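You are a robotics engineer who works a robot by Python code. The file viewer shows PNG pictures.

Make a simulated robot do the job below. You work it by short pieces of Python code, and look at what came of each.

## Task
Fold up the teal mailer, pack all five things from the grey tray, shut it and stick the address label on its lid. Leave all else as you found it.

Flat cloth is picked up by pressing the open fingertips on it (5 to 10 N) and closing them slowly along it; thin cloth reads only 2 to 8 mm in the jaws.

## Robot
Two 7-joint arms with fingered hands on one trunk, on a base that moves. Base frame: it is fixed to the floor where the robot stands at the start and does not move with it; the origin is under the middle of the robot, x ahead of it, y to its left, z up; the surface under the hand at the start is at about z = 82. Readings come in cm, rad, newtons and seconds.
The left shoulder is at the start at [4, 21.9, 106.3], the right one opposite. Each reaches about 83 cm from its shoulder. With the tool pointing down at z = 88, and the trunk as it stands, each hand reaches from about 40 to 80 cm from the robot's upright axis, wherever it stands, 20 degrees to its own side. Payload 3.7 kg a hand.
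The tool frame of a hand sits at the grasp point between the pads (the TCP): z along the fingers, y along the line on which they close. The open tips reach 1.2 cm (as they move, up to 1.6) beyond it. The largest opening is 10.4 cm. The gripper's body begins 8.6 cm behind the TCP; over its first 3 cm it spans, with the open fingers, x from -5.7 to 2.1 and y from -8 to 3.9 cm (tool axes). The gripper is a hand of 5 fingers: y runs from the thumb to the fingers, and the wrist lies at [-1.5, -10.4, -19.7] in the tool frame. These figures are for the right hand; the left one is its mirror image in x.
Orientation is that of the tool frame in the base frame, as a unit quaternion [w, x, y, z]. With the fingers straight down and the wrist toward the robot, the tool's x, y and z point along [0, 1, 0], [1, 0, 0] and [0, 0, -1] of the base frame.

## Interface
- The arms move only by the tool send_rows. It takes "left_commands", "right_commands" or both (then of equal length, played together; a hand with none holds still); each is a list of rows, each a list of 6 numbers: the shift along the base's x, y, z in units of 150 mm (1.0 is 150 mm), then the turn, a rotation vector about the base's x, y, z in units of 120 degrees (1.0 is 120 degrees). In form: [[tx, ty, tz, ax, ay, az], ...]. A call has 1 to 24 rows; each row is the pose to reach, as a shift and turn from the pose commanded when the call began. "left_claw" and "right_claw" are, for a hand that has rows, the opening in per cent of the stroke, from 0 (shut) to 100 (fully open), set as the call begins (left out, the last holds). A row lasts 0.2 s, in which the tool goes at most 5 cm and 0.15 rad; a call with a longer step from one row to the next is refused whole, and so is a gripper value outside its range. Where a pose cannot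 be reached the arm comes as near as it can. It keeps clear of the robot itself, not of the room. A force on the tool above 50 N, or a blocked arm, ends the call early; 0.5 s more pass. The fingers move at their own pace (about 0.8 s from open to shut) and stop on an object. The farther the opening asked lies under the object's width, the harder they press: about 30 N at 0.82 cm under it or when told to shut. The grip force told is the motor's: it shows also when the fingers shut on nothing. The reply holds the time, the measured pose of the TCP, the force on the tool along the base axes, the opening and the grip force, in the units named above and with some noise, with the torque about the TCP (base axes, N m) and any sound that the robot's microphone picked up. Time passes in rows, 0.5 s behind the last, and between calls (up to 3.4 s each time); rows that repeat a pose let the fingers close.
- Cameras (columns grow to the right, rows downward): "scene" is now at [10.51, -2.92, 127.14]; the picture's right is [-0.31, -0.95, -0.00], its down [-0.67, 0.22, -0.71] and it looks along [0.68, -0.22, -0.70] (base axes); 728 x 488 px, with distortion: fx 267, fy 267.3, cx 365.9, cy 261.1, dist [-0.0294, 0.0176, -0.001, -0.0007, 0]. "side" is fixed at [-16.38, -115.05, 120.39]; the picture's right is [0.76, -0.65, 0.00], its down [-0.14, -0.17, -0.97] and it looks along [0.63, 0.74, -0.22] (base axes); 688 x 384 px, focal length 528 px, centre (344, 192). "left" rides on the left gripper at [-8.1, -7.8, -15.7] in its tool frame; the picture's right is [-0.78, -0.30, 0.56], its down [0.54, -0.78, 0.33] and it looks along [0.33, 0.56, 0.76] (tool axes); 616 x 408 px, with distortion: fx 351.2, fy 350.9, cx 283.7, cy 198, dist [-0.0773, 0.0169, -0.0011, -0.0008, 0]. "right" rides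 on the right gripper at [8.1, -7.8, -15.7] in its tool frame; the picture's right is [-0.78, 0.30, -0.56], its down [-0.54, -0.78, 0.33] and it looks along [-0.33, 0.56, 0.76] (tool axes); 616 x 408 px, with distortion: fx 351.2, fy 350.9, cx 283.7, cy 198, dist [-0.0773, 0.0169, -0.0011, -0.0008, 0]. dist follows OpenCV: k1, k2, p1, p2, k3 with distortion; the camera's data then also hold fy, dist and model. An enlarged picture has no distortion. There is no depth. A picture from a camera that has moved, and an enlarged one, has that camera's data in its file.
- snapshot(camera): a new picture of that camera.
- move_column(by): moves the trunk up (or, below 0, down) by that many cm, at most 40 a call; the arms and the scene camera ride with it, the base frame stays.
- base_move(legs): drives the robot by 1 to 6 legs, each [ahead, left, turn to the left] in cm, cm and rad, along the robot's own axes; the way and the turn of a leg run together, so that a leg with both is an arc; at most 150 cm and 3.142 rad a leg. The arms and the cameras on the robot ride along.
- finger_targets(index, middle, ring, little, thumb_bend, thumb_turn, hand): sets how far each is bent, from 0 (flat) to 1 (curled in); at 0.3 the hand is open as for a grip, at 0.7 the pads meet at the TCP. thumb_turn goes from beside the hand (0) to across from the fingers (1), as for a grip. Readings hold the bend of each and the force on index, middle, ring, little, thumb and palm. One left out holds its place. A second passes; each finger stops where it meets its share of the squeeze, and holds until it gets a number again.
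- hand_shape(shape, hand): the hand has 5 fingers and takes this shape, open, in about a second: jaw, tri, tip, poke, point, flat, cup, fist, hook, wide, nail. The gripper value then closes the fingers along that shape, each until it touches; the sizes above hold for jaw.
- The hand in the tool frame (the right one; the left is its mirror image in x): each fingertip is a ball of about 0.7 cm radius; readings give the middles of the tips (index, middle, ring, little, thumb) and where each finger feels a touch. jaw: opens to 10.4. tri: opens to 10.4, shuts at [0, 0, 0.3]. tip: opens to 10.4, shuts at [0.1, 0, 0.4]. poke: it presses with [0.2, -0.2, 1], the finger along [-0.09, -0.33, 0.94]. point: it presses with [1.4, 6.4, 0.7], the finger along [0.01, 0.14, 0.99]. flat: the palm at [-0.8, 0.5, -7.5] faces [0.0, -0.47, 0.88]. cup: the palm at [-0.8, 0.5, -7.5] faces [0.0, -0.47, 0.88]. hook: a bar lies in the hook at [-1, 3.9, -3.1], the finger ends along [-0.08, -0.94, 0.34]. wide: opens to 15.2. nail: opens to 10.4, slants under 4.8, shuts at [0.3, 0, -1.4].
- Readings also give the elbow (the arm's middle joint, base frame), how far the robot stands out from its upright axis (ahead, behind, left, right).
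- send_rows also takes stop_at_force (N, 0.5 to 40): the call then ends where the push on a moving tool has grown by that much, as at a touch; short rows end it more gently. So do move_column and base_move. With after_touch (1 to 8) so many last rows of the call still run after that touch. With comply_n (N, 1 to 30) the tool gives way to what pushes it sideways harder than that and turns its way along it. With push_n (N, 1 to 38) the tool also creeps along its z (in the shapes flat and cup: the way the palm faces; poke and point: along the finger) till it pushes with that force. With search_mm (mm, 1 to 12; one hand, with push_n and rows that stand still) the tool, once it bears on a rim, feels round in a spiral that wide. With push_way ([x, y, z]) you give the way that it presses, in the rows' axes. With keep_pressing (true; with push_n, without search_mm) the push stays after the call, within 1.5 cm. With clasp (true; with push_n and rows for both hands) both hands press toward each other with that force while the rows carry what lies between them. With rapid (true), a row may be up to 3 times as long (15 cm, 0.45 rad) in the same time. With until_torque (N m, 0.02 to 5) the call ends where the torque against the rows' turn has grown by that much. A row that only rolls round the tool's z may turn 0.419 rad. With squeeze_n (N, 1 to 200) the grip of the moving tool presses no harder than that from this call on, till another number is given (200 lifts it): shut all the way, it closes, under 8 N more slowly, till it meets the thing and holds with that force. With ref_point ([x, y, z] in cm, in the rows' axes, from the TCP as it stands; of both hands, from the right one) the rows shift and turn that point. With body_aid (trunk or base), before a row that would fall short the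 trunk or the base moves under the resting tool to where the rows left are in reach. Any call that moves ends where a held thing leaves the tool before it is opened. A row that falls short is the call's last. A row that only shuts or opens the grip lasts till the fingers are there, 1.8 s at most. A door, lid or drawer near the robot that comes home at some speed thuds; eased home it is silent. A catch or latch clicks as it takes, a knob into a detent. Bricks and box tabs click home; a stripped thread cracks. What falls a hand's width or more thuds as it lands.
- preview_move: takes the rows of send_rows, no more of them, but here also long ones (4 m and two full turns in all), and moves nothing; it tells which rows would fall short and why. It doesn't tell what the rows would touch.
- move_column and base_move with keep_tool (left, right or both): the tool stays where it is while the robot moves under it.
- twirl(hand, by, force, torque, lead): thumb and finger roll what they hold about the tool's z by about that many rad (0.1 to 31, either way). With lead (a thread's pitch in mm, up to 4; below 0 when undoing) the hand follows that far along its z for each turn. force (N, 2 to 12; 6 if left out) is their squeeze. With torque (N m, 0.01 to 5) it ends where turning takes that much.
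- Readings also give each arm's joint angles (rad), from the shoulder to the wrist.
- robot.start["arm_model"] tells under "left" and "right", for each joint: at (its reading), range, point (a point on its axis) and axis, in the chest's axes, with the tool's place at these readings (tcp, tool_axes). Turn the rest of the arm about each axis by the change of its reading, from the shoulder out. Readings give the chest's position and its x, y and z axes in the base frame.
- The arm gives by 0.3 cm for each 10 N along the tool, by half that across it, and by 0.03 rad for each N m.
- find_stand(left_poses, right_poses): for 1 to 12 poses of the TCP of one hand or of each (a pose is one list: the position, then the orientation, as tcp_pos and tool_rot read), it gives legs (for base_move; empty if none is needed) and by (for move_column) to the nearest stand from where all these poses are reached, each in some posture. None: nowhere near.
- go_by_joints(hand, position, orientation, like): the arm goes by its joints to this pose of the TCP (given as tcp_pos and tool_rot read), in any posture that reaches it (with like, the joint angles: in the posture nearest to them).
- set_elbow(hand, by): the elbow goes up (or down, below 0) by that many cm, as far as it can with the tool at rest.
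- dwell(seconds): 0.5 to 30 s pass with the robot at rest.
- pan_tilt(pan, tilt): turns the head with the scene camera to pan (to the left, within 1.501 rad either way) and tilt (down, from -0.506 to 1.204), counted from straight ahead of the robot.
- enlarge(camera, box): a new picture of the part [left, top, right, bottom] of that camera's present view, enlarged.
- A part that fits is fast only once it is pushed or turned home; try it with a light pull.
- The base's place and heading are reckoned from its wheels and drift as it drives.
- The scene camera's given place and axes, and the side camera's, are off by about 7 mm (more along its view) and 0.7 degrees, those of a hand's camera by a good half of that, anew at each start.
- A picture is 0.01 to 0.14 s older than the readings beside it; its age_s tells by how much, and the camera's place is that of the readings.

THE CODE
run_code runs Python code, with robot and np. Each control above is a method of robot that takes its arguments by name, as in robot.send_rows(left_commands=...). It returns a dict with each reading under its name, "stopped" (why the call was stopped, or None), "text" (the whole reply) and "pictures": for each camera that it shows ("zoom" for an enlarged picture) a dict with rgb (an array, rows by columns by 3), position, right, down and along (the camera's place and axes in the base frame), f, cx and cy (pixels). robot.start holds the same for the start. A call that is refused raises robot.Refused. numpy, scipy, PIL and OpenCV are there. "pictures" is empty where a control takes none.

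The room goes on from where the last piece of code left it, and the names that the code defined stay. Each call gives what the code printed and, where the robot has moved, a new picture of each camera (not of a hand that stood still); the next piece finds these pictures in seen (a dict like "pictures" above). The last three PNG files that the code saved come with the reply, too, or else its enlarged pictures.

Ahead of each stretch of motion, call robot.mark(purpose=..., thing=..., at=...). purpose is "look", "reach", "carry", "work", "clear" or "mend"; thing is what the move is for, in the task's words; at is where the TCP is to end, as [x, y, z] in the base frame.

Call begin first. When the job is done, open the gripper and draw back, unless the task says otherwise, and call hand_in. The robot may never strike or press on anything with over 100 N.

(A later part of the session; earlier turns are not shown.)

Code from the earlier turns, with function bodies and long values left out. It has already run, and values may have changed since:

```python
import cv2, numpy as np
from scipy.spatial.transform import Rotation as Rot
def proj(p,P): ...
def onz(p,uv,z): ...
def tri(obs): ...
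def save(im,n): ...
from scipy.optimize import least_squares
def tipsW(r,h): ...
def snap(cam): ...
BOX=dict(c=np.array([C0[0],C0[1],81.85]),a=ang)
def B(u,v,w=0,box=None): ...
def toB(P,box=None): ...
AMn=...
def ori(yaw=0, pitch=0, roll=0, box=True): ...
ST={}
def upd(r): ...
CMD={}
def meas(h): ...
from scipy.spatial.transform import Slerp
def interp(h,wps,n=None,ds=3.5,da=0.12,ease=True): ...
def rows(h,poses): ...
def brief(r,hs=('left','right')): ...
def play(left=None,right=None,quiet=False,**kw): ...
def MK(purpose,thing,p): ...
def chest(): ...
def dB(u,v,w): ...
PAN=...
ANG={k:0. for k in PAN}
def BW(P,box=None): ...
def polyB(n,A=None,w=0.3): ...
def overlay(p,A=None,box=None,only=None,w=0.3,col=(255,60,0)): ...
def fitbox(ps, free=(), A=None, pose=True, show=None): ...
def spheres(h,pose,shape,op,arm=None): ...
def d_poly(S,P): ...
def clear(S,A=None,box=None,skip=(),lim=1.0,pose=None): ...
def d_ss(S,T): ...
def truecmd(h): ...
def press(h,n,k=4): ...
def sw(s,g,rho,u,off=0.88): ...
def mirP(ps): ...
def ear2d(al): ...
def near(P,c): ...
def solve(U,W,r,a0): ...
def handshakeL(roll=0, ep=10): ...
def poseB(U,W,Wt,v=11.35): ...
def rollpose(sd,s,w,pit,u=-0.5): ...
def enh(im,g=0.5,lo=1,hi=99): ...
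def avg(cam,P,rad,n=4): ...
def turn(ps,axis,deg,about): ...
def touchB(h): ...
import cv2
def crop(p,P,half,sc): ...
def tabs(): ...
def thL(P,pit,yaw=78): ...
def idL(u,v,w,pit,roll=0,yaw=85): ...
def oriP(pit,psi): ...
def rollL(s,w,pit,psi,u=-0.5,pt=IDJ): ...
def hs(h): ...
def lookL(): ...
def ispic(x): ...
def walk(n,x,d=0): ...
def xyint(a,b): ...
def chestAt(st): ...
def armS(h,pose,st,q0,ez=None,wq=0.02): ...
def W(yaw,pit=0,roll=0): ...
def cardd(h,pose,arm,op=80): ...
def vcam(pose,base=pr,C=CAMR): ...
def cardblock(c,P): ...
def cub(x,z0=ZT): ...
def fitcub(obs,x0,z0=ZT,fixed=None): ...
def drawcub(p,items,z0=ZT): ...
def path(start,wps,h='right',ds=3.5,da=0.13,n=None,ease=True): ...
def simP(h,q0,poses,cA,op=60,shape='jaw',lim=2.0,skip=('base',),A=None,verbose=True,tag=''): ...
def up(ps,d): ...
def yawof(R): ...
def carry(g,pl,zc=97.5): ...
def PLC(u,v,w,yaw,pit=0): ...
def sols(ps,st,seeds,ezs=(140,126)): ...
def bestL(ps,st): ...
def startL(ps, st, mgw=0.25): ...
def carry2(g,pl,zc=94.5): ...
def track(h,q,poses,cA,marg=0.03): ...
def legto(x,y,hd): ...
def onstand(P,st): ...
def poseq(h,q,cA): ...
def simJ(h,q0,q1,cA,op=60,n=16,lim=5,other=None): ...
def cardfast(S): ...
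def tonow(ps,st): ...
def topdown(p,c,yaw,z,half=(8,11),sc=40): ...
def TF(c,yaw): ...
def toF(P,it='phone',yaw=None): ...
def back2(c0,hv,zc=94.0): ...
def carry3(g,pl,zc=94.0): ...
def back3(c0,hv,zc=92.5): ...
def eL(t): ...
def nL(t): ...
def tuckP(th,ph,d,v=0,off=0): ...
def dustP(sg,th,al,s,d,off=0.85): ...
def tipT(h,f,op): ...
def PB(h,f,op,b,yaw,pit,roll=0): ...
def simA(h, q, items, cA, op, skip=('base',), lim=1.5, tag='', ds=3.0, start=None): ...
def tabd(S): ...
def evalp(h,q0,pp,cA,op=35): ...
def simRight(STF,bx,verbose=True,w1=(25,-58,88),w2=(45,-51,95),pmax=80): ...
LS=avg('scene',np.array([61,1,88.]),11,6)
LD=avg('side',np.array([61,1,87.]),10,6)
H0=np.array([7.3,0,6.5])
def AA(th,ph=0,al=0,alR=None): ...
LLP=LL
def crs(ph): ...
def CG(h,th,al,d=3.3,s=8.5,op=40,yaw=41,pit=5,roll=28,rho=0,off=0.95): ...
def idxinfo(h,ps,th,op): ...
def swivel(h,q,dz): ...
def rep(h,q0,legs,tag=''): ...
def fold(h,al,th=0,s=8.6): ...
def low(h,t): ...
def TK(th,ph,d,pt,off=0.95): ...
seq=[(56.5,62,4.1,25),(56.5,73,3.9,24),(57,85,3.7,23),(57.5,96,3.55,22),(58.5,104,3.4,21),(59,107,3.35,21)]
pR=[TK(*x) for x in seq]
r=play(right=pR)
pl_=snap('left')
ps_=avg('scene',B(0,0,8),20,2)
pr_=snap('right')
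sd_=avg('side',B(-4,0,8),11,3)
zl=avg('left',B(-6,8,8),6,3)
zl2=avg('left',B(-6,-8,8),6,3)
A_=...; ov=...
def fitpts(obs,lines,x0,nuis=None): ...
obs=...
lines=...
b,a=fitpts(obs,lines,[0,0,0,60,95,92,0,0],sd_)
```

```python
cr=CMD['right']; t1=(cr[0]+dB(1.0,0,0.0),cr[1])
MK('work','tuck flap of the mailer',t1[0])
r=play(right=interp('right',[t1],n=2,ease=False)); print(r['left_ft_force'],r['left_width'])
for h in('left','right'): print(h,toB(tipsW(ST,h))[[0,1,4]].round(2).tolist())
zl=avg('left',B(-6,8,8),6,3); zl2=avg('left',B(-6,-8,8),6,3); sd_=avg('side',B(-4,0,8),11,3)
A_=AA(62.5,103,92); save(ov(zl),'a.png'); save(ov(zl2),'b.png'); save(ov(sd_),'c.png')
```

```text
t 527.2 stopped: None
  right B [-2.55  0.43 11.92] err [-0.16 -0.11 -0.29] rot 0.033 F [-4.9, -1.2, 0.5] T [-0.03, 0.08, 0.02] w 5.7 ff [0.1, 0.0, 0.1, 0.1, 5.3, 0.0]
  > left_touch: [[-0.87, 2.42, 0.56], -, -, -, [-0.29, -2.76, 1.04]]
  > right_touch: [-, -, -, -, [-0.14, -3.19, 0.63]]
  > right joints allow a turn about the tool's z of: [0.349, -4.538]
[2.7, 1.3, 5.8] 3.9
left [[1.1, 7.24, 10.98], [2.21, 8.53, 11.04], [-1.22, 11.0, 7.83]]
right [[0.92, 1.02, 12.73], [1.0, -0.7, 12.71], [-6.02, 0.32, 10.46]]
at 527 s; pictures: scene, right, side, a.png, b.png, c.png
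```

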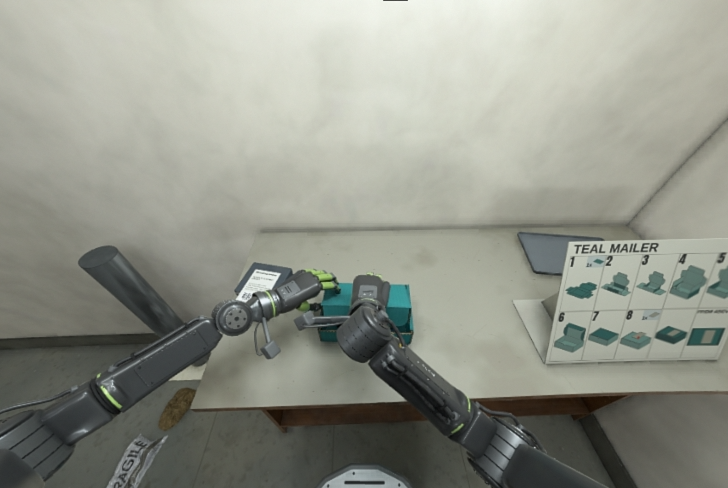

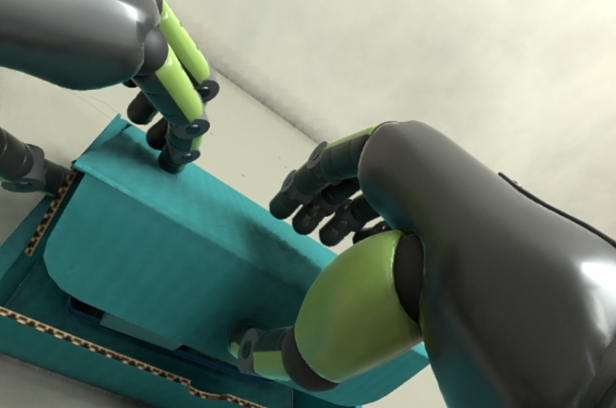

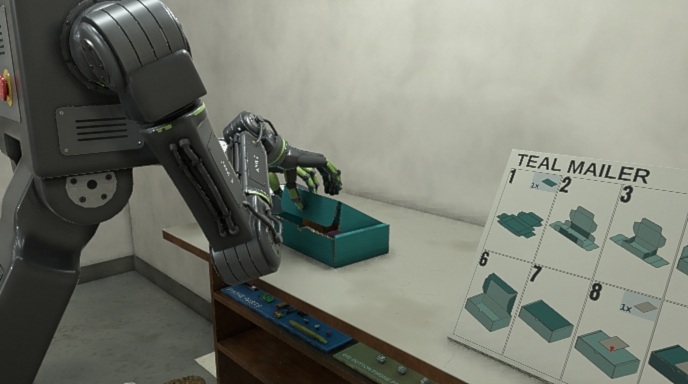

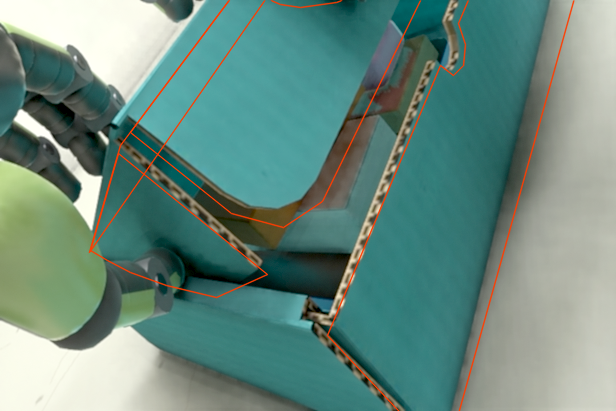

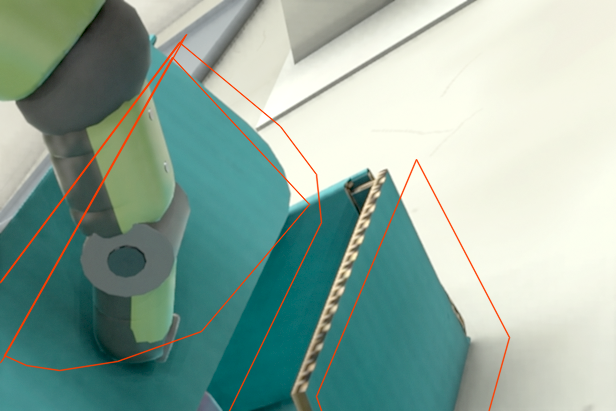

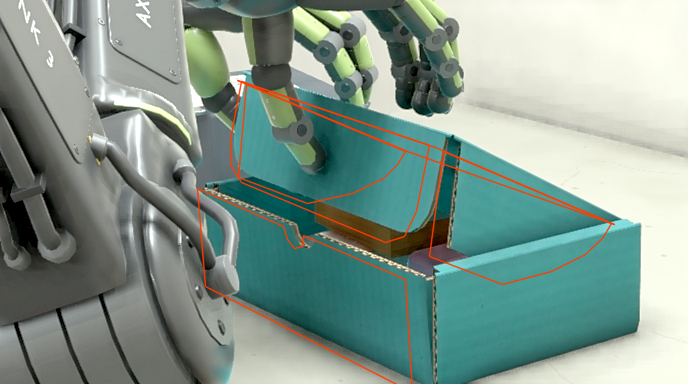

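```python
obs=[(zl,('front',7),(328,322)),(zl,('front',6),(430,62)),(zl,('dL',5),(260,264)),(zl,('dL',6),(120,140)),(zl,('tuck',7),(126,122)),
     (zl2,('front',1),(384,171)),(zl2,('front',2),(297,391)),(sd_,('front',7),(208,185)),(sd_,('front',1),(433,277)),(sd_,('tuck',0),(447,137))]
lines=[(zl2,('tuck',3,4),(262,270)),(zl2,('tuck',3,4),(212,378)),(zl,('tuck',3,4),(350,103)),(sd_,('tuck',3,4),(255,182)),(sd_,('tuck',3,4),(395,230))]
b,a=fitpts(obs,lines,[0,0,0,60,103,92,8,-3],sd_)
print(polyB('tuck',a,0.15)[[0,3]].round(2),polyB('front',a,0.15)[1].round(2))
BOX.update(b); ANG.update(a); print(BOX)
for h in('left','right'): print(h,toB(tipsW(ST,h))[[0,1,2,4]].round(2).tolist())
print(ST['right_finger forces'],ST['right_bend'],ST['right_gripper_force'])
```

```text
[  0.5   -0.12   1.96  61.76 105.85  90.46   4.9   -1.85] [ 0.01 -0.11 -0.01 -0.06  0.11  0.05 -0.21  0.14  0.09 -0.06 -0.03 -0.08 -0.05  0.06 -0.07  0.12 -0.27 -0.05  0.27  0.12  0.02 -0.01  0.05 -0.25  0.05  0.
 -0.    0.    0.    0.01 -0.   -0.01  0.  ]
[[-4.85 -9.75 13.09]
 [-6.08 -7.6   7.48]] [ -7.48 -11.08   6.43]
{'c': array([ 54.39, -28.59,  81.85]), 'a': np.float64(-0.0449636722831175)}
left [[0.84, 7.33, 10.98], [2.0, 8.59, 11.04], [2.99, 10.09, 11.05], [-1.34, 11.18, 7.83]]
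right [[0.45, 1.13, 12.73], [0.48, -0.6, 12.71], [0.2, -2.22, 13.1], [-6.5, 0.67, 10.46]]
[0.1, 0.0, 0.1, 0.1, 5.3, 0.0] [0.48, 0.48, 0.48, 0.48, 0.48, 1.0] 0.1
at 527 s; pictures: none, as the robot has not moved
```

```python
cr=CMD['right']; Tm=tipsW(ST,'right'); th0=Tm[4].copy(); ix0=Tm[0].copy(); pm,Rm_=meas('right')
def rel_(pt0,dpos,dpit,dyaw=0):
    Q=Rot.from_euler('z',np.radians(dyaw))*Rot.from_rotvec(-np.radians(dpit)*dB(0,1,0))
    return (pt0+dB(*dpos)+Q.apply(cr[0]-pt0),Q*cr[1])
pR=[rel_(th0,(-0.15,0,-0.8),0,0.5),rel_(th0,(-0.35,0,-1.7),-1,1),rel_(th0,(-0.6,0,-2.4),-2,1.5),rel_(th0,(-1.2,0,-2.7),-5,2),rel_(th0,(-1.9,0,-2.8),-8,2)]
ixT=Rm_.inv().apply(ix0-pm)
for ps in pR:
    Q=ps[1]*cr[1].inv(); b_=np.ravel(toB(ps[0]+(pm-cr[0])+Q.apply(ix0-pm)))-H0
    print(b_.round(2), 'lid at',round(np.degrees(np.arctan2(-b_[0],b_[2])+np.arcsin(0.95/np.hypot(b_[0],b_[2]))),1))
MK('work','lid of the mailer',pR[-1][0])
r=play(right=pR); print(r['left_ft_force'],r['left_width'])
for h in('left','right'): print(h,toB(tipsW(ST,h))[[0,1,4]].round(2).tolist())
zl=avg('left',B(-5,0,7),11,3); sd_=avg('side',B(-2,0,6),13,3)
save(enh(zl['rgb'],0.6),'a.png'); save(enh(sd_['rgb'],0.7),'c.png')
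```

```text
[-7.    1.19  5.43] lid at 58.4
[-7.17  1.25  4.4 ] lid at 64.9
[-7.38  1.32  3.58] lid at 70.8
[-7.88  1.38  2.9 ] lid at 76.3
[-8.49  1.39  2.41] lid at 80.3
t 528.8 stopped: None
  right B [-4.31  0.97  9.18] err [0.26 0.08 0.29] rot 0.017 F [3.6, -1.1, 5.2] T [-0.03, -0.24, 0.05] w 5.77 ff [2.2, 4.1, 0.0, 0.0, 0.3, 0.0]
  > left_touch: [-, -, -, -, [-0.2, -2.81, 1.09]]
  > right_touch: [[0.62, 3.65, 0.97], [-1.01, 4.03, 1.24], -, -, -]
  > right joints allow a turn about the tool's z of: [0.349, -4.363]
[1.3, -1.8, 6.2] 4.42
left [[0.94, 7.06, 11.11], [2.26, 8.17, 11.17], [-1.41, 11.24, 7.65]]
right [[-0.62, 1.6, 9.51], [-0.31, -0.05, 9.63], [-7.47, 1.17, 8.23]]
at 529 s; pictures: scene, right, left, side, a.png, c.png
```

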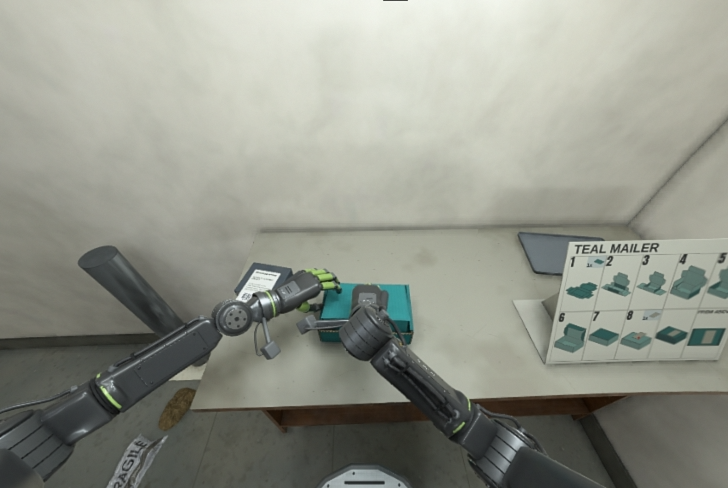

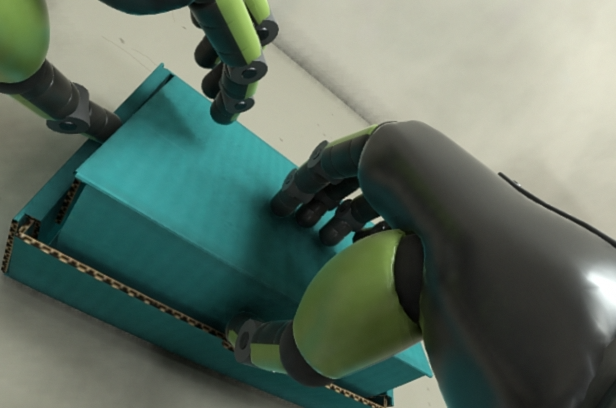

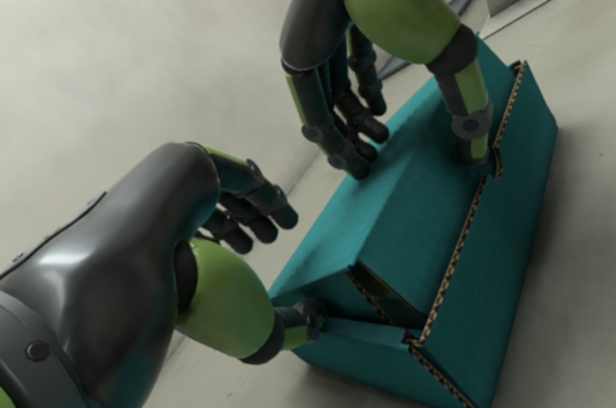

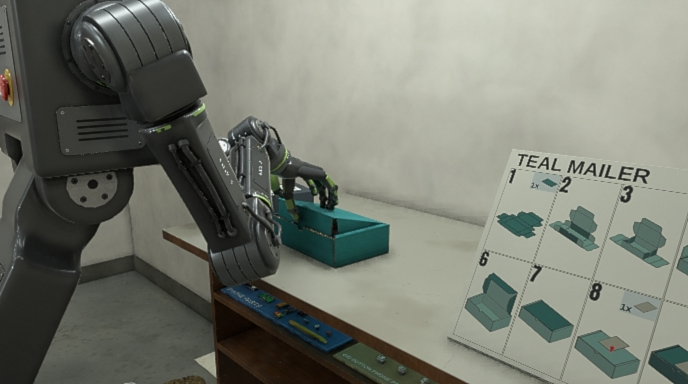

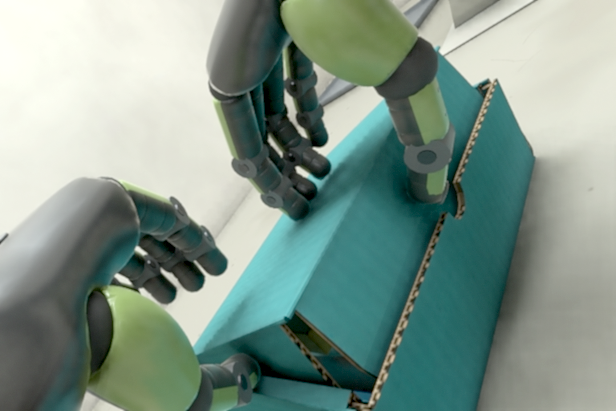

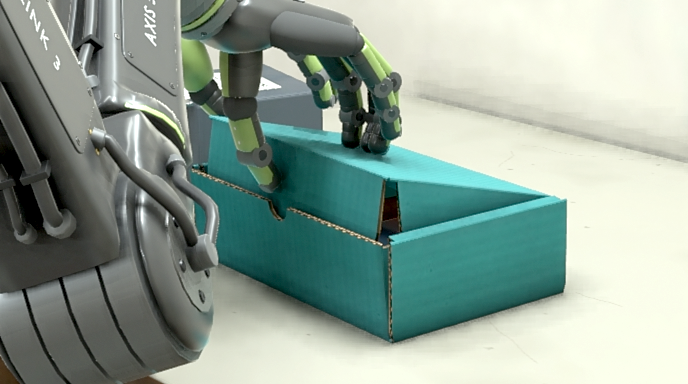

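```python
cr=CMD['right']; cl=CMD['left']; Tm=tipsW(ST,'right'); ix0=0.5*(Tm[0]+Tm[1])
pR=[rel_(ix0,(-0.9,0,-0.5),-2),rel_(ix0,(-1.05,0,-1.1),-4),rel_(ix0,(-1.1,0,-1.6),-6),rel_(ix0,(-1.1,0,-2.1),-7.5),rel_(ix0,(-1.1,0,-2.6),-8.5)]
pL=[(cl[0]+dB(0,a_,b_),cl[1]) for a_,b_ in ((0.3,0.5),(0.7,1.0),(1.1,1.5),(1.5,2.0),(1.8,2.4))]
t=robot.preview_move(left_commands=rows('left',pL),right_commands=rows('right',pR))['text']; print(t[:100])
MK('work','lid of the mailer',pR[-1][0])
r=play(left=pL,right=pR,right_claw=72,left_claw=55,stop_at_force=10)
for h in('left','right'): print(h,toB(tipsW(ST,h))[[0,1,4]].round(2).tolist())
zl=avg('left',B(-3,0,7),12,3); sd_=avg('side',B(-2,0,6),13,3)
save(enh(zl['rgb'],0.6),'a.png'); save(enh(sd_['rgb'],0.7),'c.png')
```

```text
every row is in reach
left fingertips at the last pose, as now bent (base frame): [[55.7, -20.1, 95.
t 531.3 stopped: None
  left B [-0.21 11.06 11.59] err [ 0.12 -0.03 -0.14] rot 0.012 F [0.5, -0.4, -0.8] T [0.04, 0.01, -0.01] w 5.89 ff [0.1, 0.1, 0.0, 0.1, 0.0, 0.0]
  right B [-5.5   0.9   7.31] err [0.22 0.01 0.41] rot 0.010 F [0.3, 2.2, 8.4] T [-0.09, -0.35, 0.12] w 7.42 ff [0.0, 8.2, 0.1, 0.0, 0.1, 0.0]
  > right_touch: [-, [-0.81, 4.38, 1.17], -, -, -]
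  > left joints allow a turn about the tool's z of: [0.0, 0.0]
  > right joints allow a turn about the tool's z of: [0.349, -4.189]
left [[1.19, 8.34, 13.32], [2.6, 9.28, 13.5], [-1.89, 13.33, 9.11]]
right [[-1.03, 1.44, 7.2], [-1.01, -0.21, 7.23], [-10.0, 0.88, 6.74]]
at 531 s; pictures: scene, right, left, side, a.png, c.png
```

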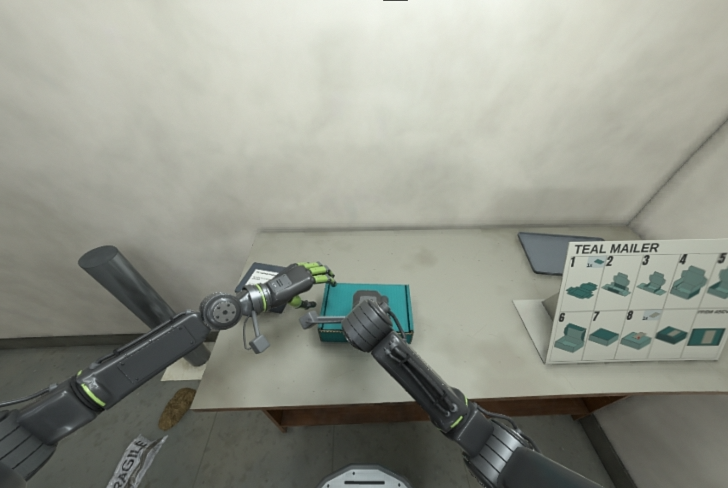

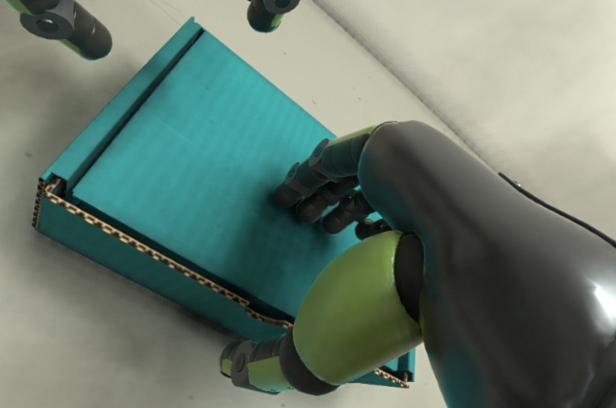

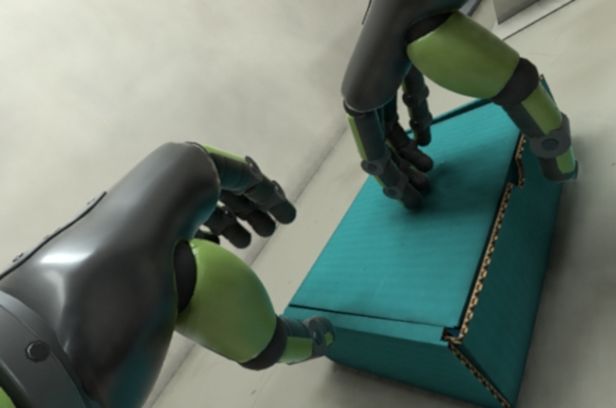

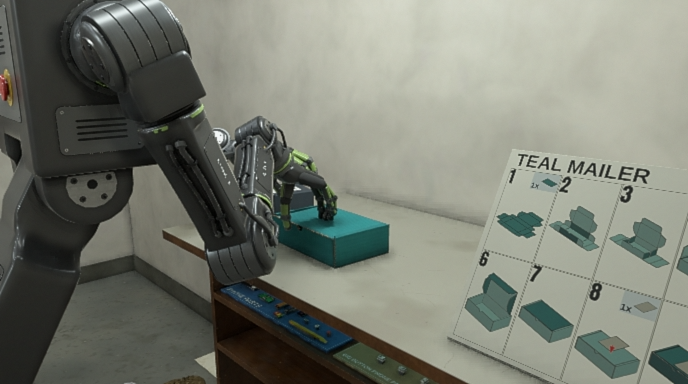

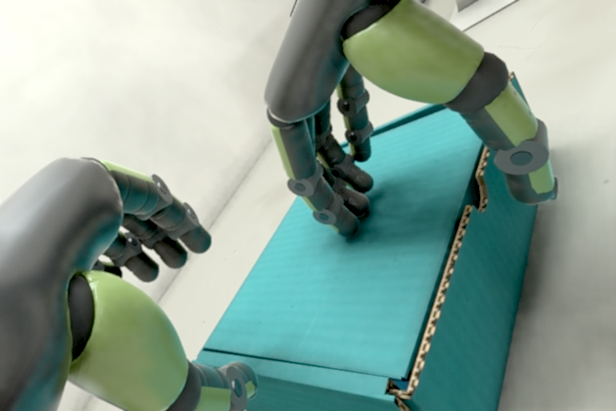

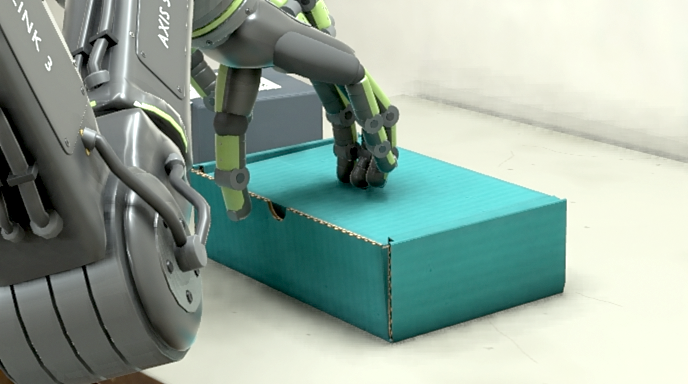

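```python
P={}
P['nr']=tri([(LS,(381,367)),(LLP,(450,280))]); P['nl']=tri([(LS,(216,335)),(LLP,(268,341))]); P['fr']=tri([(LS,(494,167)),(LLP,(367,71))])
for k,v in P.items(): print(k,v)
print('with side',tri([(LS,(381,367)),(LLP,(450,280)),(LD,(257,184))]),tri([(LS,(216,335)),(LLP,(268,341)),(LD,(208,153))]),tri([(LS,(494,167)),(LLP,(367,71)),(LD,(473,154))]))
print('disp',tri([(LS,(557,137)),(LLP,(389,24))]),tri([(LS,(462,316)),(LLP,(466,194))]),tri([(LS,(497,404)),(LLP,(481,268))]))
print('bar',tri([(LS,(433,324)),(LLP,(456,217))]),tri([(LS,(223,288)),(LLP,(231,297))]))
for z in (89.0,89.5):
    print(z,[onz(LS,uv,z).round(2).tolist() for uv in [(345,143),(494,167),(381,367),(216,335)]])
save(LS['rgb'],'a.png')
```

```text
nr (array([53.12, -2.14, 89.7 ]), [0.06, 0.06])
nl (array([54.64,  5.21, 89.94]), [0.08, 0.08])
fr (array([64.  , -4.59, 90.08]), [0.0, 0.0])
with side (array([53.37, -2.14, 89.37]), [0.19, 0.09, 0.16]) (array([55.09,  5.34, 89.37]), [0.26, 0.12, 0.24]) (array([64.54, -4.61, 89.54]), [0.25, 0.14, 0.2])
disp (array([66.27, -7.02, 89.65]), [0.02, 0.02]) (array([56.09, -4.8 , 89.36]), [0.12, 0.12]) (array([55.99, -4.77, 82.5 ]), [0.03, 0.03])
bar (array([55.28, -3.82, 89.77]), [0.05, 0.05]) (array([57.19,  5.78, 89.91]), [0.09, 0.09])
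89.0 [[[66.55, 3.41, 89.0]], [[64.96, -4.14, 89.0]], [[53.54, -1.81, 89.0]], [[55.23, 5.79, 89.0]]]
89.5 [[[66.09, 3.13, 89.5]], [[64.51, -4.35, 89.5]], [[53.19, -2.04, 89.5]], [[54.87, 5.49, 89.5]]]
at 531 s; pictures: a.png
```

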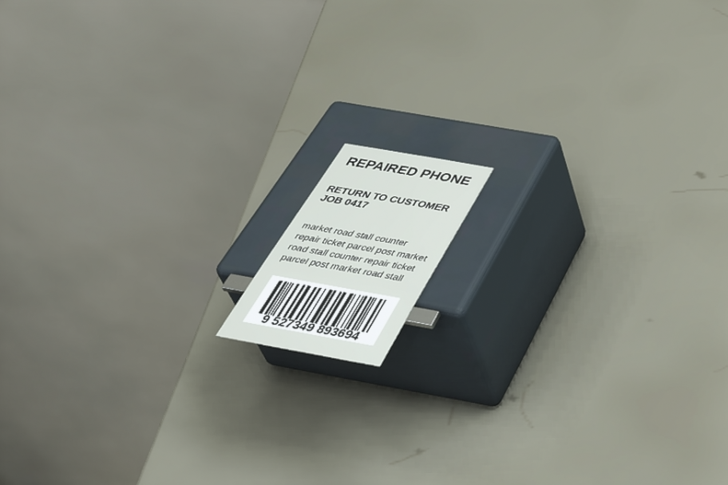

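```python
cA=chest(); qL=np.array(ST['left_joint angles']); qR=np.array(ST['right_joint angles']); print(qL,qR)
truecmd('left'); truecmd('right'); cl=CMD['left']; cr=CMD['right']
LY=-12.0; FL=TF((54.1,1.7),LY); LZ=89.4
def LP(p,q,z,pit,op=0,yaw=0):
    R=W(LY+yaw,pit); return (FL(p,q,z)-R.apply([0,0,0.3]),R)
pre=LP(-3.2,0,LZ+0.2,62); grasp=LP(1.35,0,LZ,62)
wl=[(cl[0]+np.array([-1.5,4,2.5]),Slerp([0,1],Rot.concatenate([cl[1],pre[1]]))(0.3)),LP(-4.5,-6,LZ+4.5,58,yaw=-8),LP(-4.2,-0.8,LZ+1.2,62),pre]
DISP=np.array([FL(3.3,-6,LZ),FL(3.3,6,LZ),FL(14,6,LZ),FL(14,-6,LZ)])
def dispd(S):
    a=np.radians(LY); d=S[:,:3]-FL(8.6,0,85.6); l=np.c_[d[:,0]*np.cos(a)+d[:,1]*np.sin(a),-d[:,0]*np.sin(a)+d[:,1]*np.cos(a),d[:,2]]
    return float((np.linalg.norm(np.maximum(np.abs(l)-[5.3,6.1,3.8],0),axis=1)-S[:,3]).min())
LAB=np.array([FL(0,-3.85,LZ),FL(0,3.85,LZ),FL(11.5,3.85,LZ),FL(11.5,-3.85,LZ)])
def chkL(q0,pp,op,tag=''):
    Q=track('left',q0,pp,cA); lo,hi=AMn['left']['rg'].T; o=[]
    for ps,q in zip(pp,Q):
        S=spheres('left',ps,'jaw',op,poseq('left',q,cA)[1]); o.append((tabd(S),dispd(S),d_poly(S,LAB).min(),np.minimum(q-lo,hi-q).min(),abs(q[5]),np.linalg.norm(poseq('left',q,cA)[0][0]-ps[0])))
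    o=np.array(o); print(tag,'table %.1f disp %.1f label %.1f mg %.2f q6 %.2f'%tuple(o.min(0)[:5]),'err %.1f'%o[:,5].max(),'dq %.2f'%np.abs(np.diff(np.array([q0]+Q),axis=0)).max(),Q[-1].round(2),poseq('left',Q[-1],cA)[1][3].round(0)); return Q[-1]
q=chkL(qL,path(cl,wl,'left',ds=2),40,'pre'); q=chkL(q,path(pre,[grasp],'left',ds=1),40,'grasp')
lift=LP(2.5,0,LZ+7,60); place=(B(-4.2,-2,8.6),ori(0,58))
q=chkL(q,path(grasp,[lift,LP(0,-8,LZ+9,62),(B(-3,0,15),ori(0,60)),place],'left',ds=2),0,'carry')
# right: lift off and wait right of the mailer
def RP(u,v,w,yaw=45,pit=8,roll=12,op=30): return PB('right','i',op,(u,v,w),yaw,pit,roll)
wait=RP(2,-11,13.5)
wr=[(cr[0]+[0,0,2.5],cr[1]),wait]
rep('right',qR,[('wait',wr),('pin',[RP(4.5,-2,7.7)])])
SLp=spheres('left',place,'jaw',0,poseq('left',q,cA)[1]); qq=track('right',qR,path(cr,wr+[RP(4.5,-2,7.7)],'right'),cA)[-1]
print(d_ss(SLp,spheres('right',RP(4.5,-2,7.7),'jaw',30,poseq('right',qq,cA)[1])))
```

```text
[ 0.53  0.87 -0.87  1.81  1.56 -0.3  -0.71] [ 0.38  0.02 -0.81  1.88 -0.25 -1.65  0.8 ]
pre table 3.8 disp 5.0 label 2.5 mg 0.48 q6 0.01 err 0.0 dq 0.27 [-0.32  0.73 -0.2   1.75  0.8   0.47 -0.17] [  3.  15. 100.]
grasp table 2.8 disp 1.8 label 1.4 mg 0.78 q6 0.42 err 0.0 dq 0.03 [-0.14  0.69 -0.28  1.64  0.78  0.42 -0.16] [ 6. 14. 99.]
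carry table 4.0 disp 1.4 label -0.3 mg 0.03 q6 0.00 err 0.8 dq 1.38 [-0.22 -0.19 -0.57  1.69  1.17  0.49 -1.48] [  3. -13.  93.]
 | wait mg0.30(j6) dq0.17 q6 1.3 ez100 e0.0 | pin mg0.67(j6) dq0.06 q6 1.2 ez98 e0.0
4.6
at 531 s; pictures: scene, side
```

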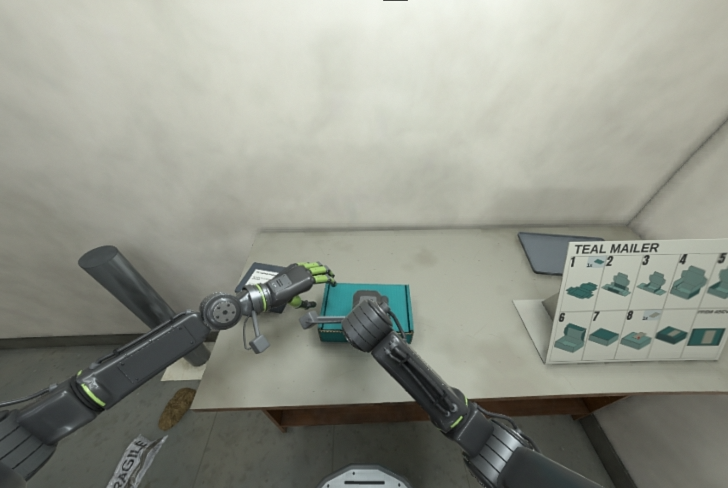

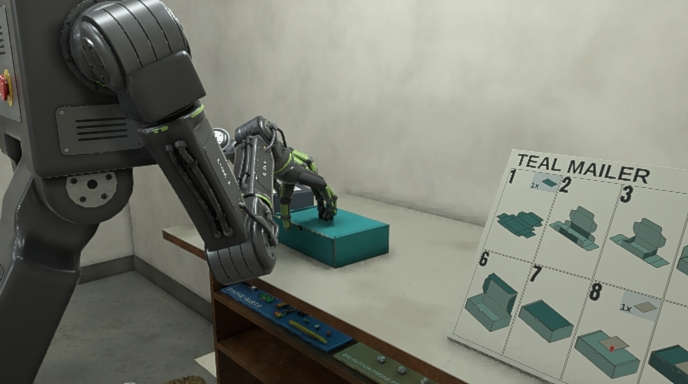

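```python
carryw=[lift,LP(0,-8,LZ+9,62),(B(-3,0,15),ori(0,60)),place]
for dz in (0,4,8,12,16,-4,-8):
    q0=swivel('left',qL,dz); print('dz',dz,q0.round(2))
    q=chkL(q0,path(cl,wl+[grasp],'left',ds=2),40,'  pre'); q=chkL(q,path(grasp,carryw,'left',ds=2),0,'  carry')
```

```text
dz 0 [ 0.53  0.87 -0.87  1.81  1.56 -0.3  -0.71]
  pre table 2.8 disp 1.8 label 1.4 mg 0.48 q6 0.00 err 0.0 dq 0.28 [-0.14  0.68 -0.28  1.64  0.78  0.42 -0.16] [ 6. 14. 99.]
  carry table 4.0 disp 1.4 label -0.3 mg 0.03 q6 0.00 err 0.8 dq 1.38 [-0.22 -0.19 -0.57  1.69  1.17  0.49 -1.48] [  3. -13.  93.]
dz 4 [ 0.74  0.95 -1.16  1.81  1.73 -0.14 -0.77]
  pre table 2.8 disp 1.8 label 1.4 mg 0.48 q6 0.09 err 0.0 dq 0.34 [ 0.72  1.08 -1.67  1.64  1.68  1.09 -0.5 ] [ 19.  21. 111.]
  carry table 4.0 disp 1.4 label -0.3 mg 0.40 q6 0.93 err 0.0 dq 0.08 [ 0.62  0.27 -1.64  1.69  2.08  1.52 -1.41] [26.  1. 98.]
dz 8 [ 0.9   0.98 -1.38  1.81  2.35 -0.04 -1.31]
  pre table 2.8 disp 1.8 label 1.4 mg 0.48 q6 0.02 err 0.0 dq 0.29 [-0.07  0.82 -0.47  1.64  1.09  0.54 -0.36] [  8.  17. 101.]
  carry table 4.0 disp 1.4 label -0.3 mg 0.03 q6 0.01 err 0.2 dq 0.90 [-0.22 -0.19 -0.56  1.69  1.16  0.48 -1.47] [  3. -13.  93.]
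dz 12 [ 0.9   0.98 -1.38  1.81  2.35 -0.04 -1.31]
  pre table 2.8 disp 1.8 label 1.4 mg 0.48 q6 0.02 err 0.0 dq 0.29 [-0.07  0.82 -0.47  1.64  1.09  0.54 -0.36] [  8.  17. 101.]
  carry table 4.0 disp 1.4 label -0.3 mg 0.03 q6 0.01 err 0.2 dq 0.90 [-0.22 -0.19 -0.56  1.69  1.16  0.48 -1.47] [  3. -13.  93.]
dz 16 [ 0.9   0.98 -1.38  1.81  2.35 -0.04 -1.31]
  pre table 2.8 disp 1.8 label 1.4 mg 0.48 q6 0.02 err 0.0 dq 0.29 [-0.07  0.82 -0.47  1.64  1.09  0.54 -0.36] [  8.  17. 101.]
  carry table 4.0 disp 1.4 label -0.3 mg 0.03 q6 0.01 err 0.2 dq 0.90 [-0.22 -0.19 -0.56  1.69  1.16  0.48 -1.47] [  3. -13.  93.]
dz -4 [ 0.36  0.73 -0.59  1.81  1.45 -0.49 -0.74]
  pre table 2.8 disp 1.8 label 1.4 mg 0.48 q6 0.00 err 0.0 dq 0.14 [-0.11  0.77 -0.39  1.64  0.98  0.49 -0.3 ] [  8.  16. 100.]
  carry table 4.0 disp 1.4 label -0.3 mg 0.03 q6 0.00 err 0.2 dq 0.90 [-0.2  -0.16 -0.59  1.69  1.22  0.52 -1.5 ] [  3. -12.  93.]
dz -8 [ 0.24  0.55 -0.34  1.81  1.35 -0.71 -0.81]
  pre table 2.8 disp 1.8 label 1.4 mg 0.48 q6 0.21 err 0.0 dq 0.27 [-0.13  0.11  0.32  1.64  2.06 -0.54 -1.88] [ 6. -1. 92.]
  carry table 4.0 disp 1.4 label -0.3 mg 0.40 q6 0.00 err 0.0 dq 0.16 [-0.05  0.02 -0.81  1.69  1.5   0.76 -1.59] [ 8. -7. 92.]
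at 531 s; pictures: none, as the robot has not moved
```

```python
STN=(*ST['chest position'][:2],np.degrees(ST['robot x, y, heading'][2]),ST['chest position'][2])
qg=np.array([0.72,1.08,-1.67,1.64,1.68,1.09,-0.5])
for tgt in (LP(-4.5,0,LZ+1.5,62),LP(-5,0,LZ+3,60)):
    qt=track('left',qg,path(grasp,[tgt],'left',ds=1),cA)[-1]; o=[]
    for s in np.linspace(0,1,13):
        ps,arm=poseq('left',(1-s)*qL+s*qt,cA); S=spheres('left',ps,'jaw',50,arm); c_=clear(S,AA(90,91,88),None,('base',),9)
        o.append((tabd(S),dispd(S),d_poly(S,LAB).min(),min([v[0] for k,v in c_.items() if k in PAN]+[9]),*ps[0]))
    print(qt.round(2)); print(np.array(o).round(1))
```

```text
[ 0.66  1.22 -1.7   1.82  1.64  1.18 -0.53]
[[  8.8   9.9  10.1   2.6  54.5 -17.4  93.6]
 [  8.2   9.3   9.3   2.4  54.7 -16.8  93.1]
 [  7.6   8.6   8.6   2.5  54.9 -16.1  92.6]
 [  7.    7.7   7.9   3.   54.9 -15.1  92.1]
 [  6.5   6.8   7.3   3.9  54.9 -13.8  91.7]
 [  6.    5.9   6.7   5.   54.7 -12.4  91.3]
 [  5.6   4.8   5.8   5.9  54.4 -10.7  91. ]
 [  5.3   3.9   4.7   7.3  54.   -8.9  90.7]
 [  5.1   3.1   3.5   9.   53.4  -6.9  90.5]
 [  4.9   3.    2.5   9.   52.7  -4.7  90.5]
 [  4.9   3.7   2.6   9.   51.8  -2.3  90.5]
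 [  5.1   5.1   3.3   9.   50.7   0.1  90.7]
 [  5.3   6.8   4.5   9.   49.4   2.7  91. ]]
[ 0.68  1.29 -1.7   1.91  1.68  1.12 -0.57]
[[  8.8   9.9  10.1   2.6  54.5 -17.4  93.6]
 [  8.4   9.4   9.6   2.5  54.6 -16.8  93.3]
 [  8.    8.8   9.    2.7  54.6 -16.1  93. ]
 [  7.6   8.    8.5   3.3  54.6 -15.1  92.7]
 [  7.3   7.2   8.1   4.1  54.4 -13.9  92.4]
 [  6.9   6.2   7.3   5.2  54.2 -12.5  92.2]
 [  6.7   5.2   6.3   6.5  53.8 -10.8  92. ]
 [  6.5   4.4   5.    7.8  53.4  -9.   91.9]
 [  6.4   4.1   3.6   9.   52.8  -6.9  91.8]
 [  6.3   4.4   2.6   9.   52.1  -4.7  91.8]
 [  6.4   5.2   2.8   9.   51.2  -2.3  92. ]
 [  6.6   6.4   4.2   9.   50.2   0.2  92.2]
 [  6.9   8.    5.9   9.   49.    2.8  92.5]]
at 531 s; pictures: none, as the robot has not moved
```

```python
wait=RP(2,-13,13.5)
pR=[(cr[0]+[0,0,0.8],cr[1])]+path((cr[0]+[0,0,0.8],cr[1]),[(cr[0]+dB(0.3,-0.5,3.2),cr[1]),wait],'right',ds=3.0)
simP('right',qR,pR[2:],cA,op=30,A=AA(90,91,88),lim=3)
MK('clear','lid of the mailer',wait[0])
r=play(right=pR,right_claw=55)
sd_=avg('side',B(-2,0,6),13,3); ps_=avg('scene',B(0,0,5),15,3); pr_=snap('right'); pl_=snap('left')
save(enh(sd_['rgb'],0.7),'a.png'); save(enh(ps_['rgb'],0.7),'b.png'); save(enh(avg('left',B(-3,0,7),12,3)['rgb'],0.6),'c.png')
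```

```text
n 8 mg (0.33, 6, 0) err 0.0 dq 0.20 ez 95..100>100 {'front': (2.6, (0.0, -2.0, 0.0), 0), 'lid': (2.6, (0.0, -2.0, 0.0), 0), 'tuck': (2.6, (0.0, -2.0, 0.0), 0), 'card': (12.5, 7), 'wall': (32.2, 7)}
t 533.8 stopped: None
  right B [  1.07 -14.91  13.49] err [0.27 0.12 0.08] rot 0.016 F [0.8, 0.2, -0.2] T [-0.02, 0.03, 0.0] w 5.62 ff [0.0, 0.0, 0.1, 0.0, 0.0, 0.0]
  > right joints allow a turn about the tool's z of: [1.571, -2.793]
at 534 s; pictures: scene, right, side, a.png, b.png, c.png
```

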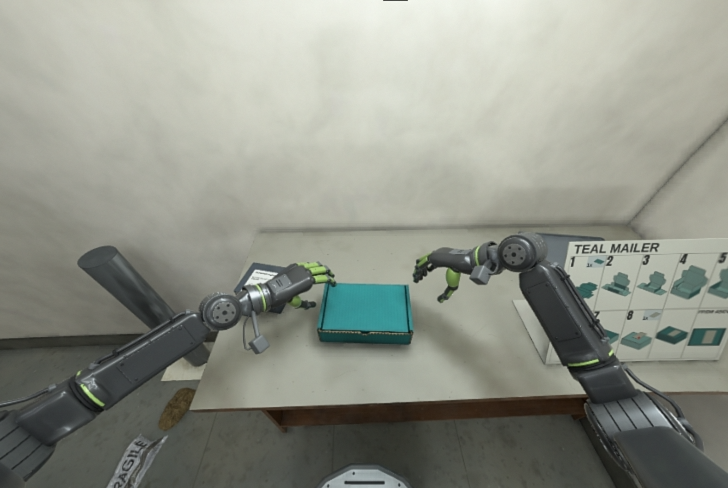

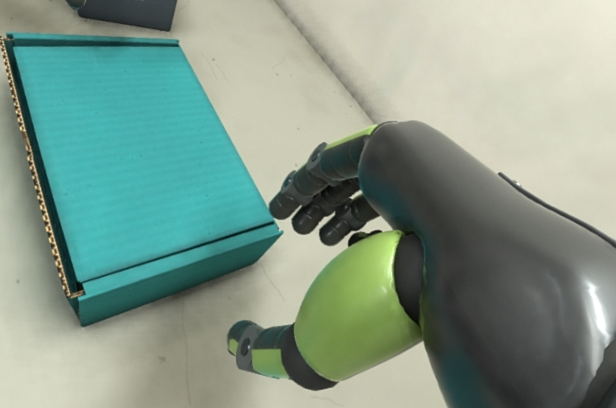

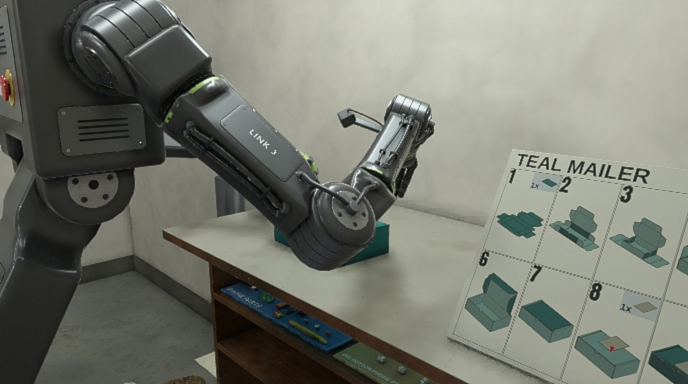

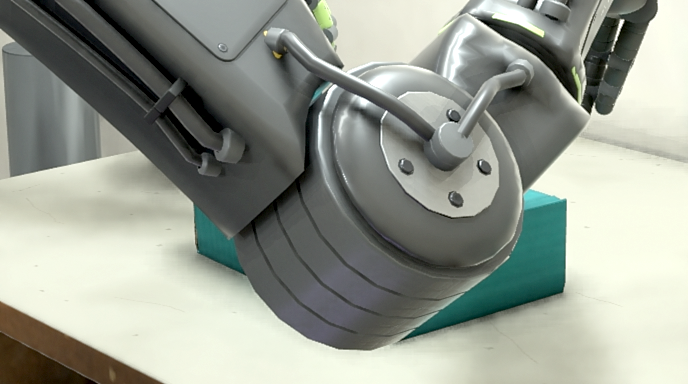

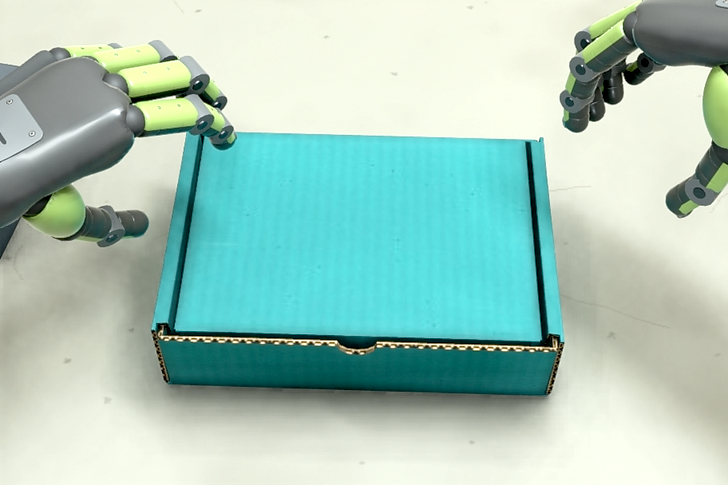

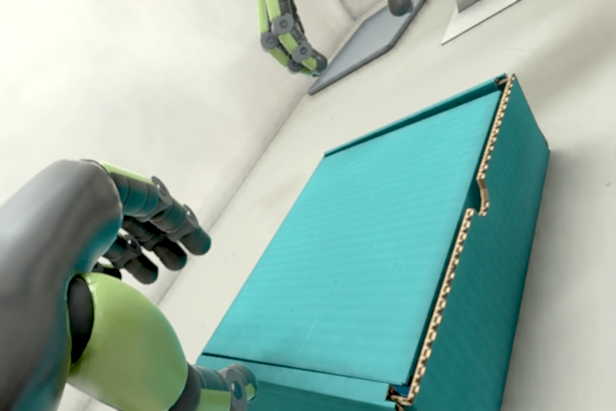

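```python
tgt=LP(-4.2,0,LZ+1.3,62); qt=track('left',qg,path(grasp,[tgt],'left',ds=1),cA)[-1]
x,y,z,w_=tgt[1].as_quat()
MK('reach','address label',tgt[0])
r=upd(robot.go_by_joints(hand='left',position=[float(v) for v in tgt[0]],orientation=[float(w_),float(x),float(y),float(z)],like=[float(v) for v in qt]))
CMD['left']=tgt; brief(r,['left']); print(ST['left_joint angles'],qt.round(2),ST['left_elbow'])
def ovL(p,Pts=None):
    im=enh(p['rgb'],0.8).copy(); q=np.round(proj(p,LAB if Pts is None else Pts)).astype(np.int32); cv2.polylines(im,[q],True,(255,60,0),1,cv2.LINE_AA); return im
zl=avg('left',FL(3,0,LZ),9,4); zs=avg('scene',FL(3,0,LZ),11,4); zr=avg('right',FL(4,0,LZ),9,4)
save(ovL(zl),'a.png'); save(ovL(zs),'b.png'); save(ovL(zr),'c.png')
```

```text
t 537.0 stopped: None
  left B [-6.15 30.9   9.51] err [-0.09 -0.08  0.52] rot 0.003 F [1.1, -1.5, 0.1] T [-0.01, 0.04, 0.0] w 5.89 ff [0.0, 0.0, 0.0, 0.1, 0.0, 0.0]
[0.604, 1.237, -1.627, 1.827, 1.628, 1.145, -0.525] [ 0.66  1.22 -1.7   1.81  1.64  1.17 -0.53] [15.1, 23.41, 113.42]
at 537 s; pictures: scene, left, side, a.png, b.png, c.png
```

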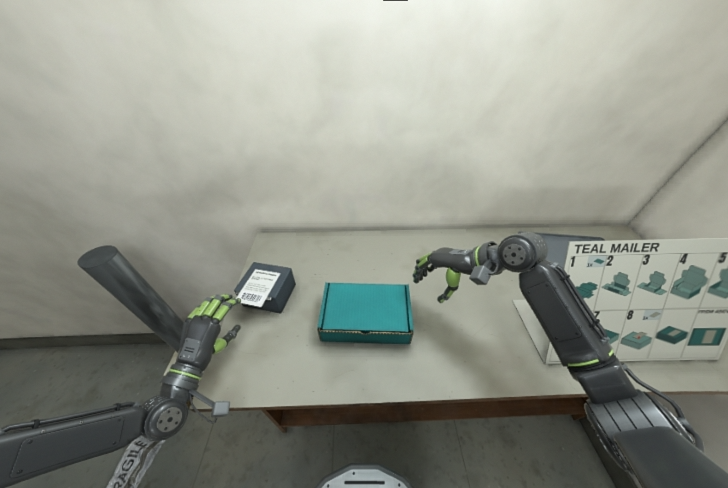

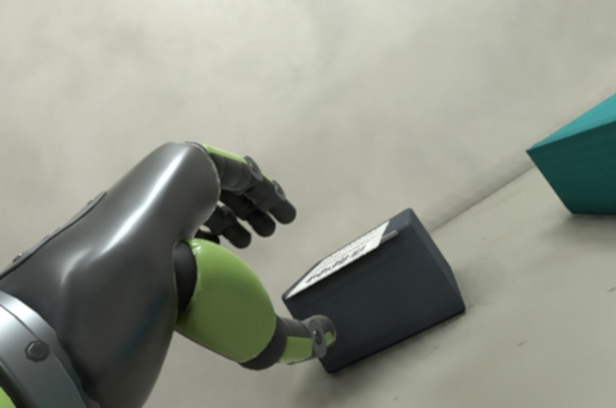

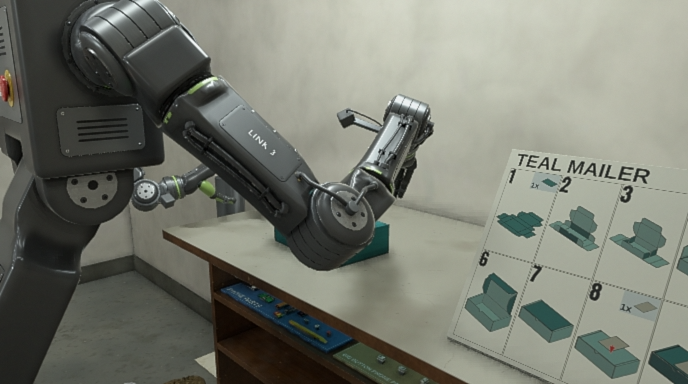

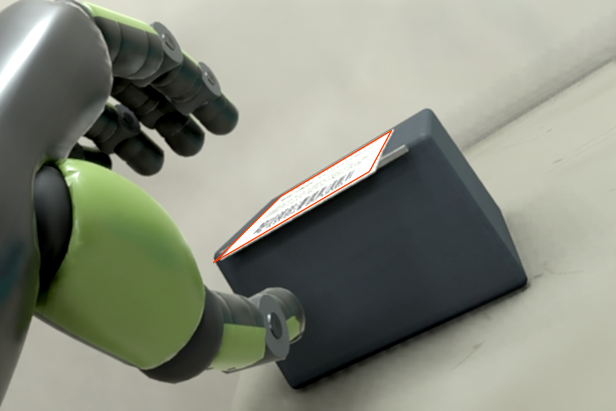

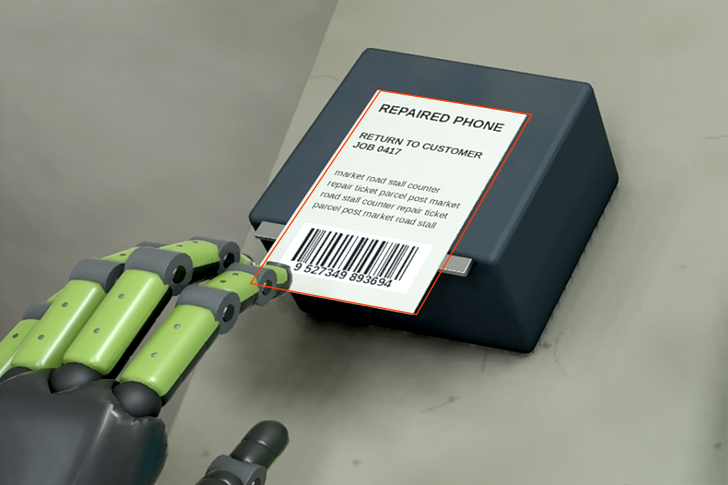

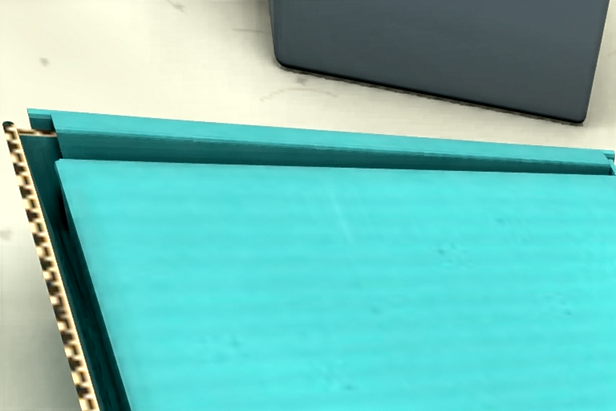

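```python
print(truecmd('left'), CMD['left'][0], meas('left')[0])
LZ=89.37
grasp=LP(1.35,0,LZ,63)
pp=path(CMD['left'],[LP(-2.2,0,LZ+0.3,63),grasp],'left',ds=1.8)
MK('reach','address label',grasp[0])
r=play(left=pp,left_claw=32)
T=tipsW(r,'left'); d=T-FL(0,0,0); a_=np.radians(LY); print(np.c_[d[:,0]*np.cos(a_)+d[:,1]*np.sin(a_),-d[:,0]*np.sin(a_)+d[:,1]*np.cos(a_),d[:,2]].round(2))
zl=avg('left',FL(2,0,LZ),7,4); zs=avg('scene',FL(3,0,LZ),9,4)
save(ovL(zl),'a.png'); save(ovL(zs),'b.png')
```

```text
[ 0.1   0.04 -0.05] [49.74  2.59 91.31] [49.64  2.55 91.36]
t 539.2 stopped: None
  left B [-0.61 30.    7.74] err [-0.03 -0.08  0.08] rot 0.004 F [-0.1, -0.2, -0.1] T [-0.04, -0.01, 0.0] w 3.27 ff [0.0, 0.0, 0.0, 0.0, 0.0, 0.0]
  > left joints allow a turn about the tool's z of: [2.269, -1.745]
[[ 2.45 -0.6  91.38]
 [ 2.54  1.03 91.53]
 [ 2.16  2.76 91.73]
 [ 1.26  4.26 92.55]
 [ 0.22 -0.11 87.25]]
at 539 s; pictures: scene, left, side, a.png, b.png
```

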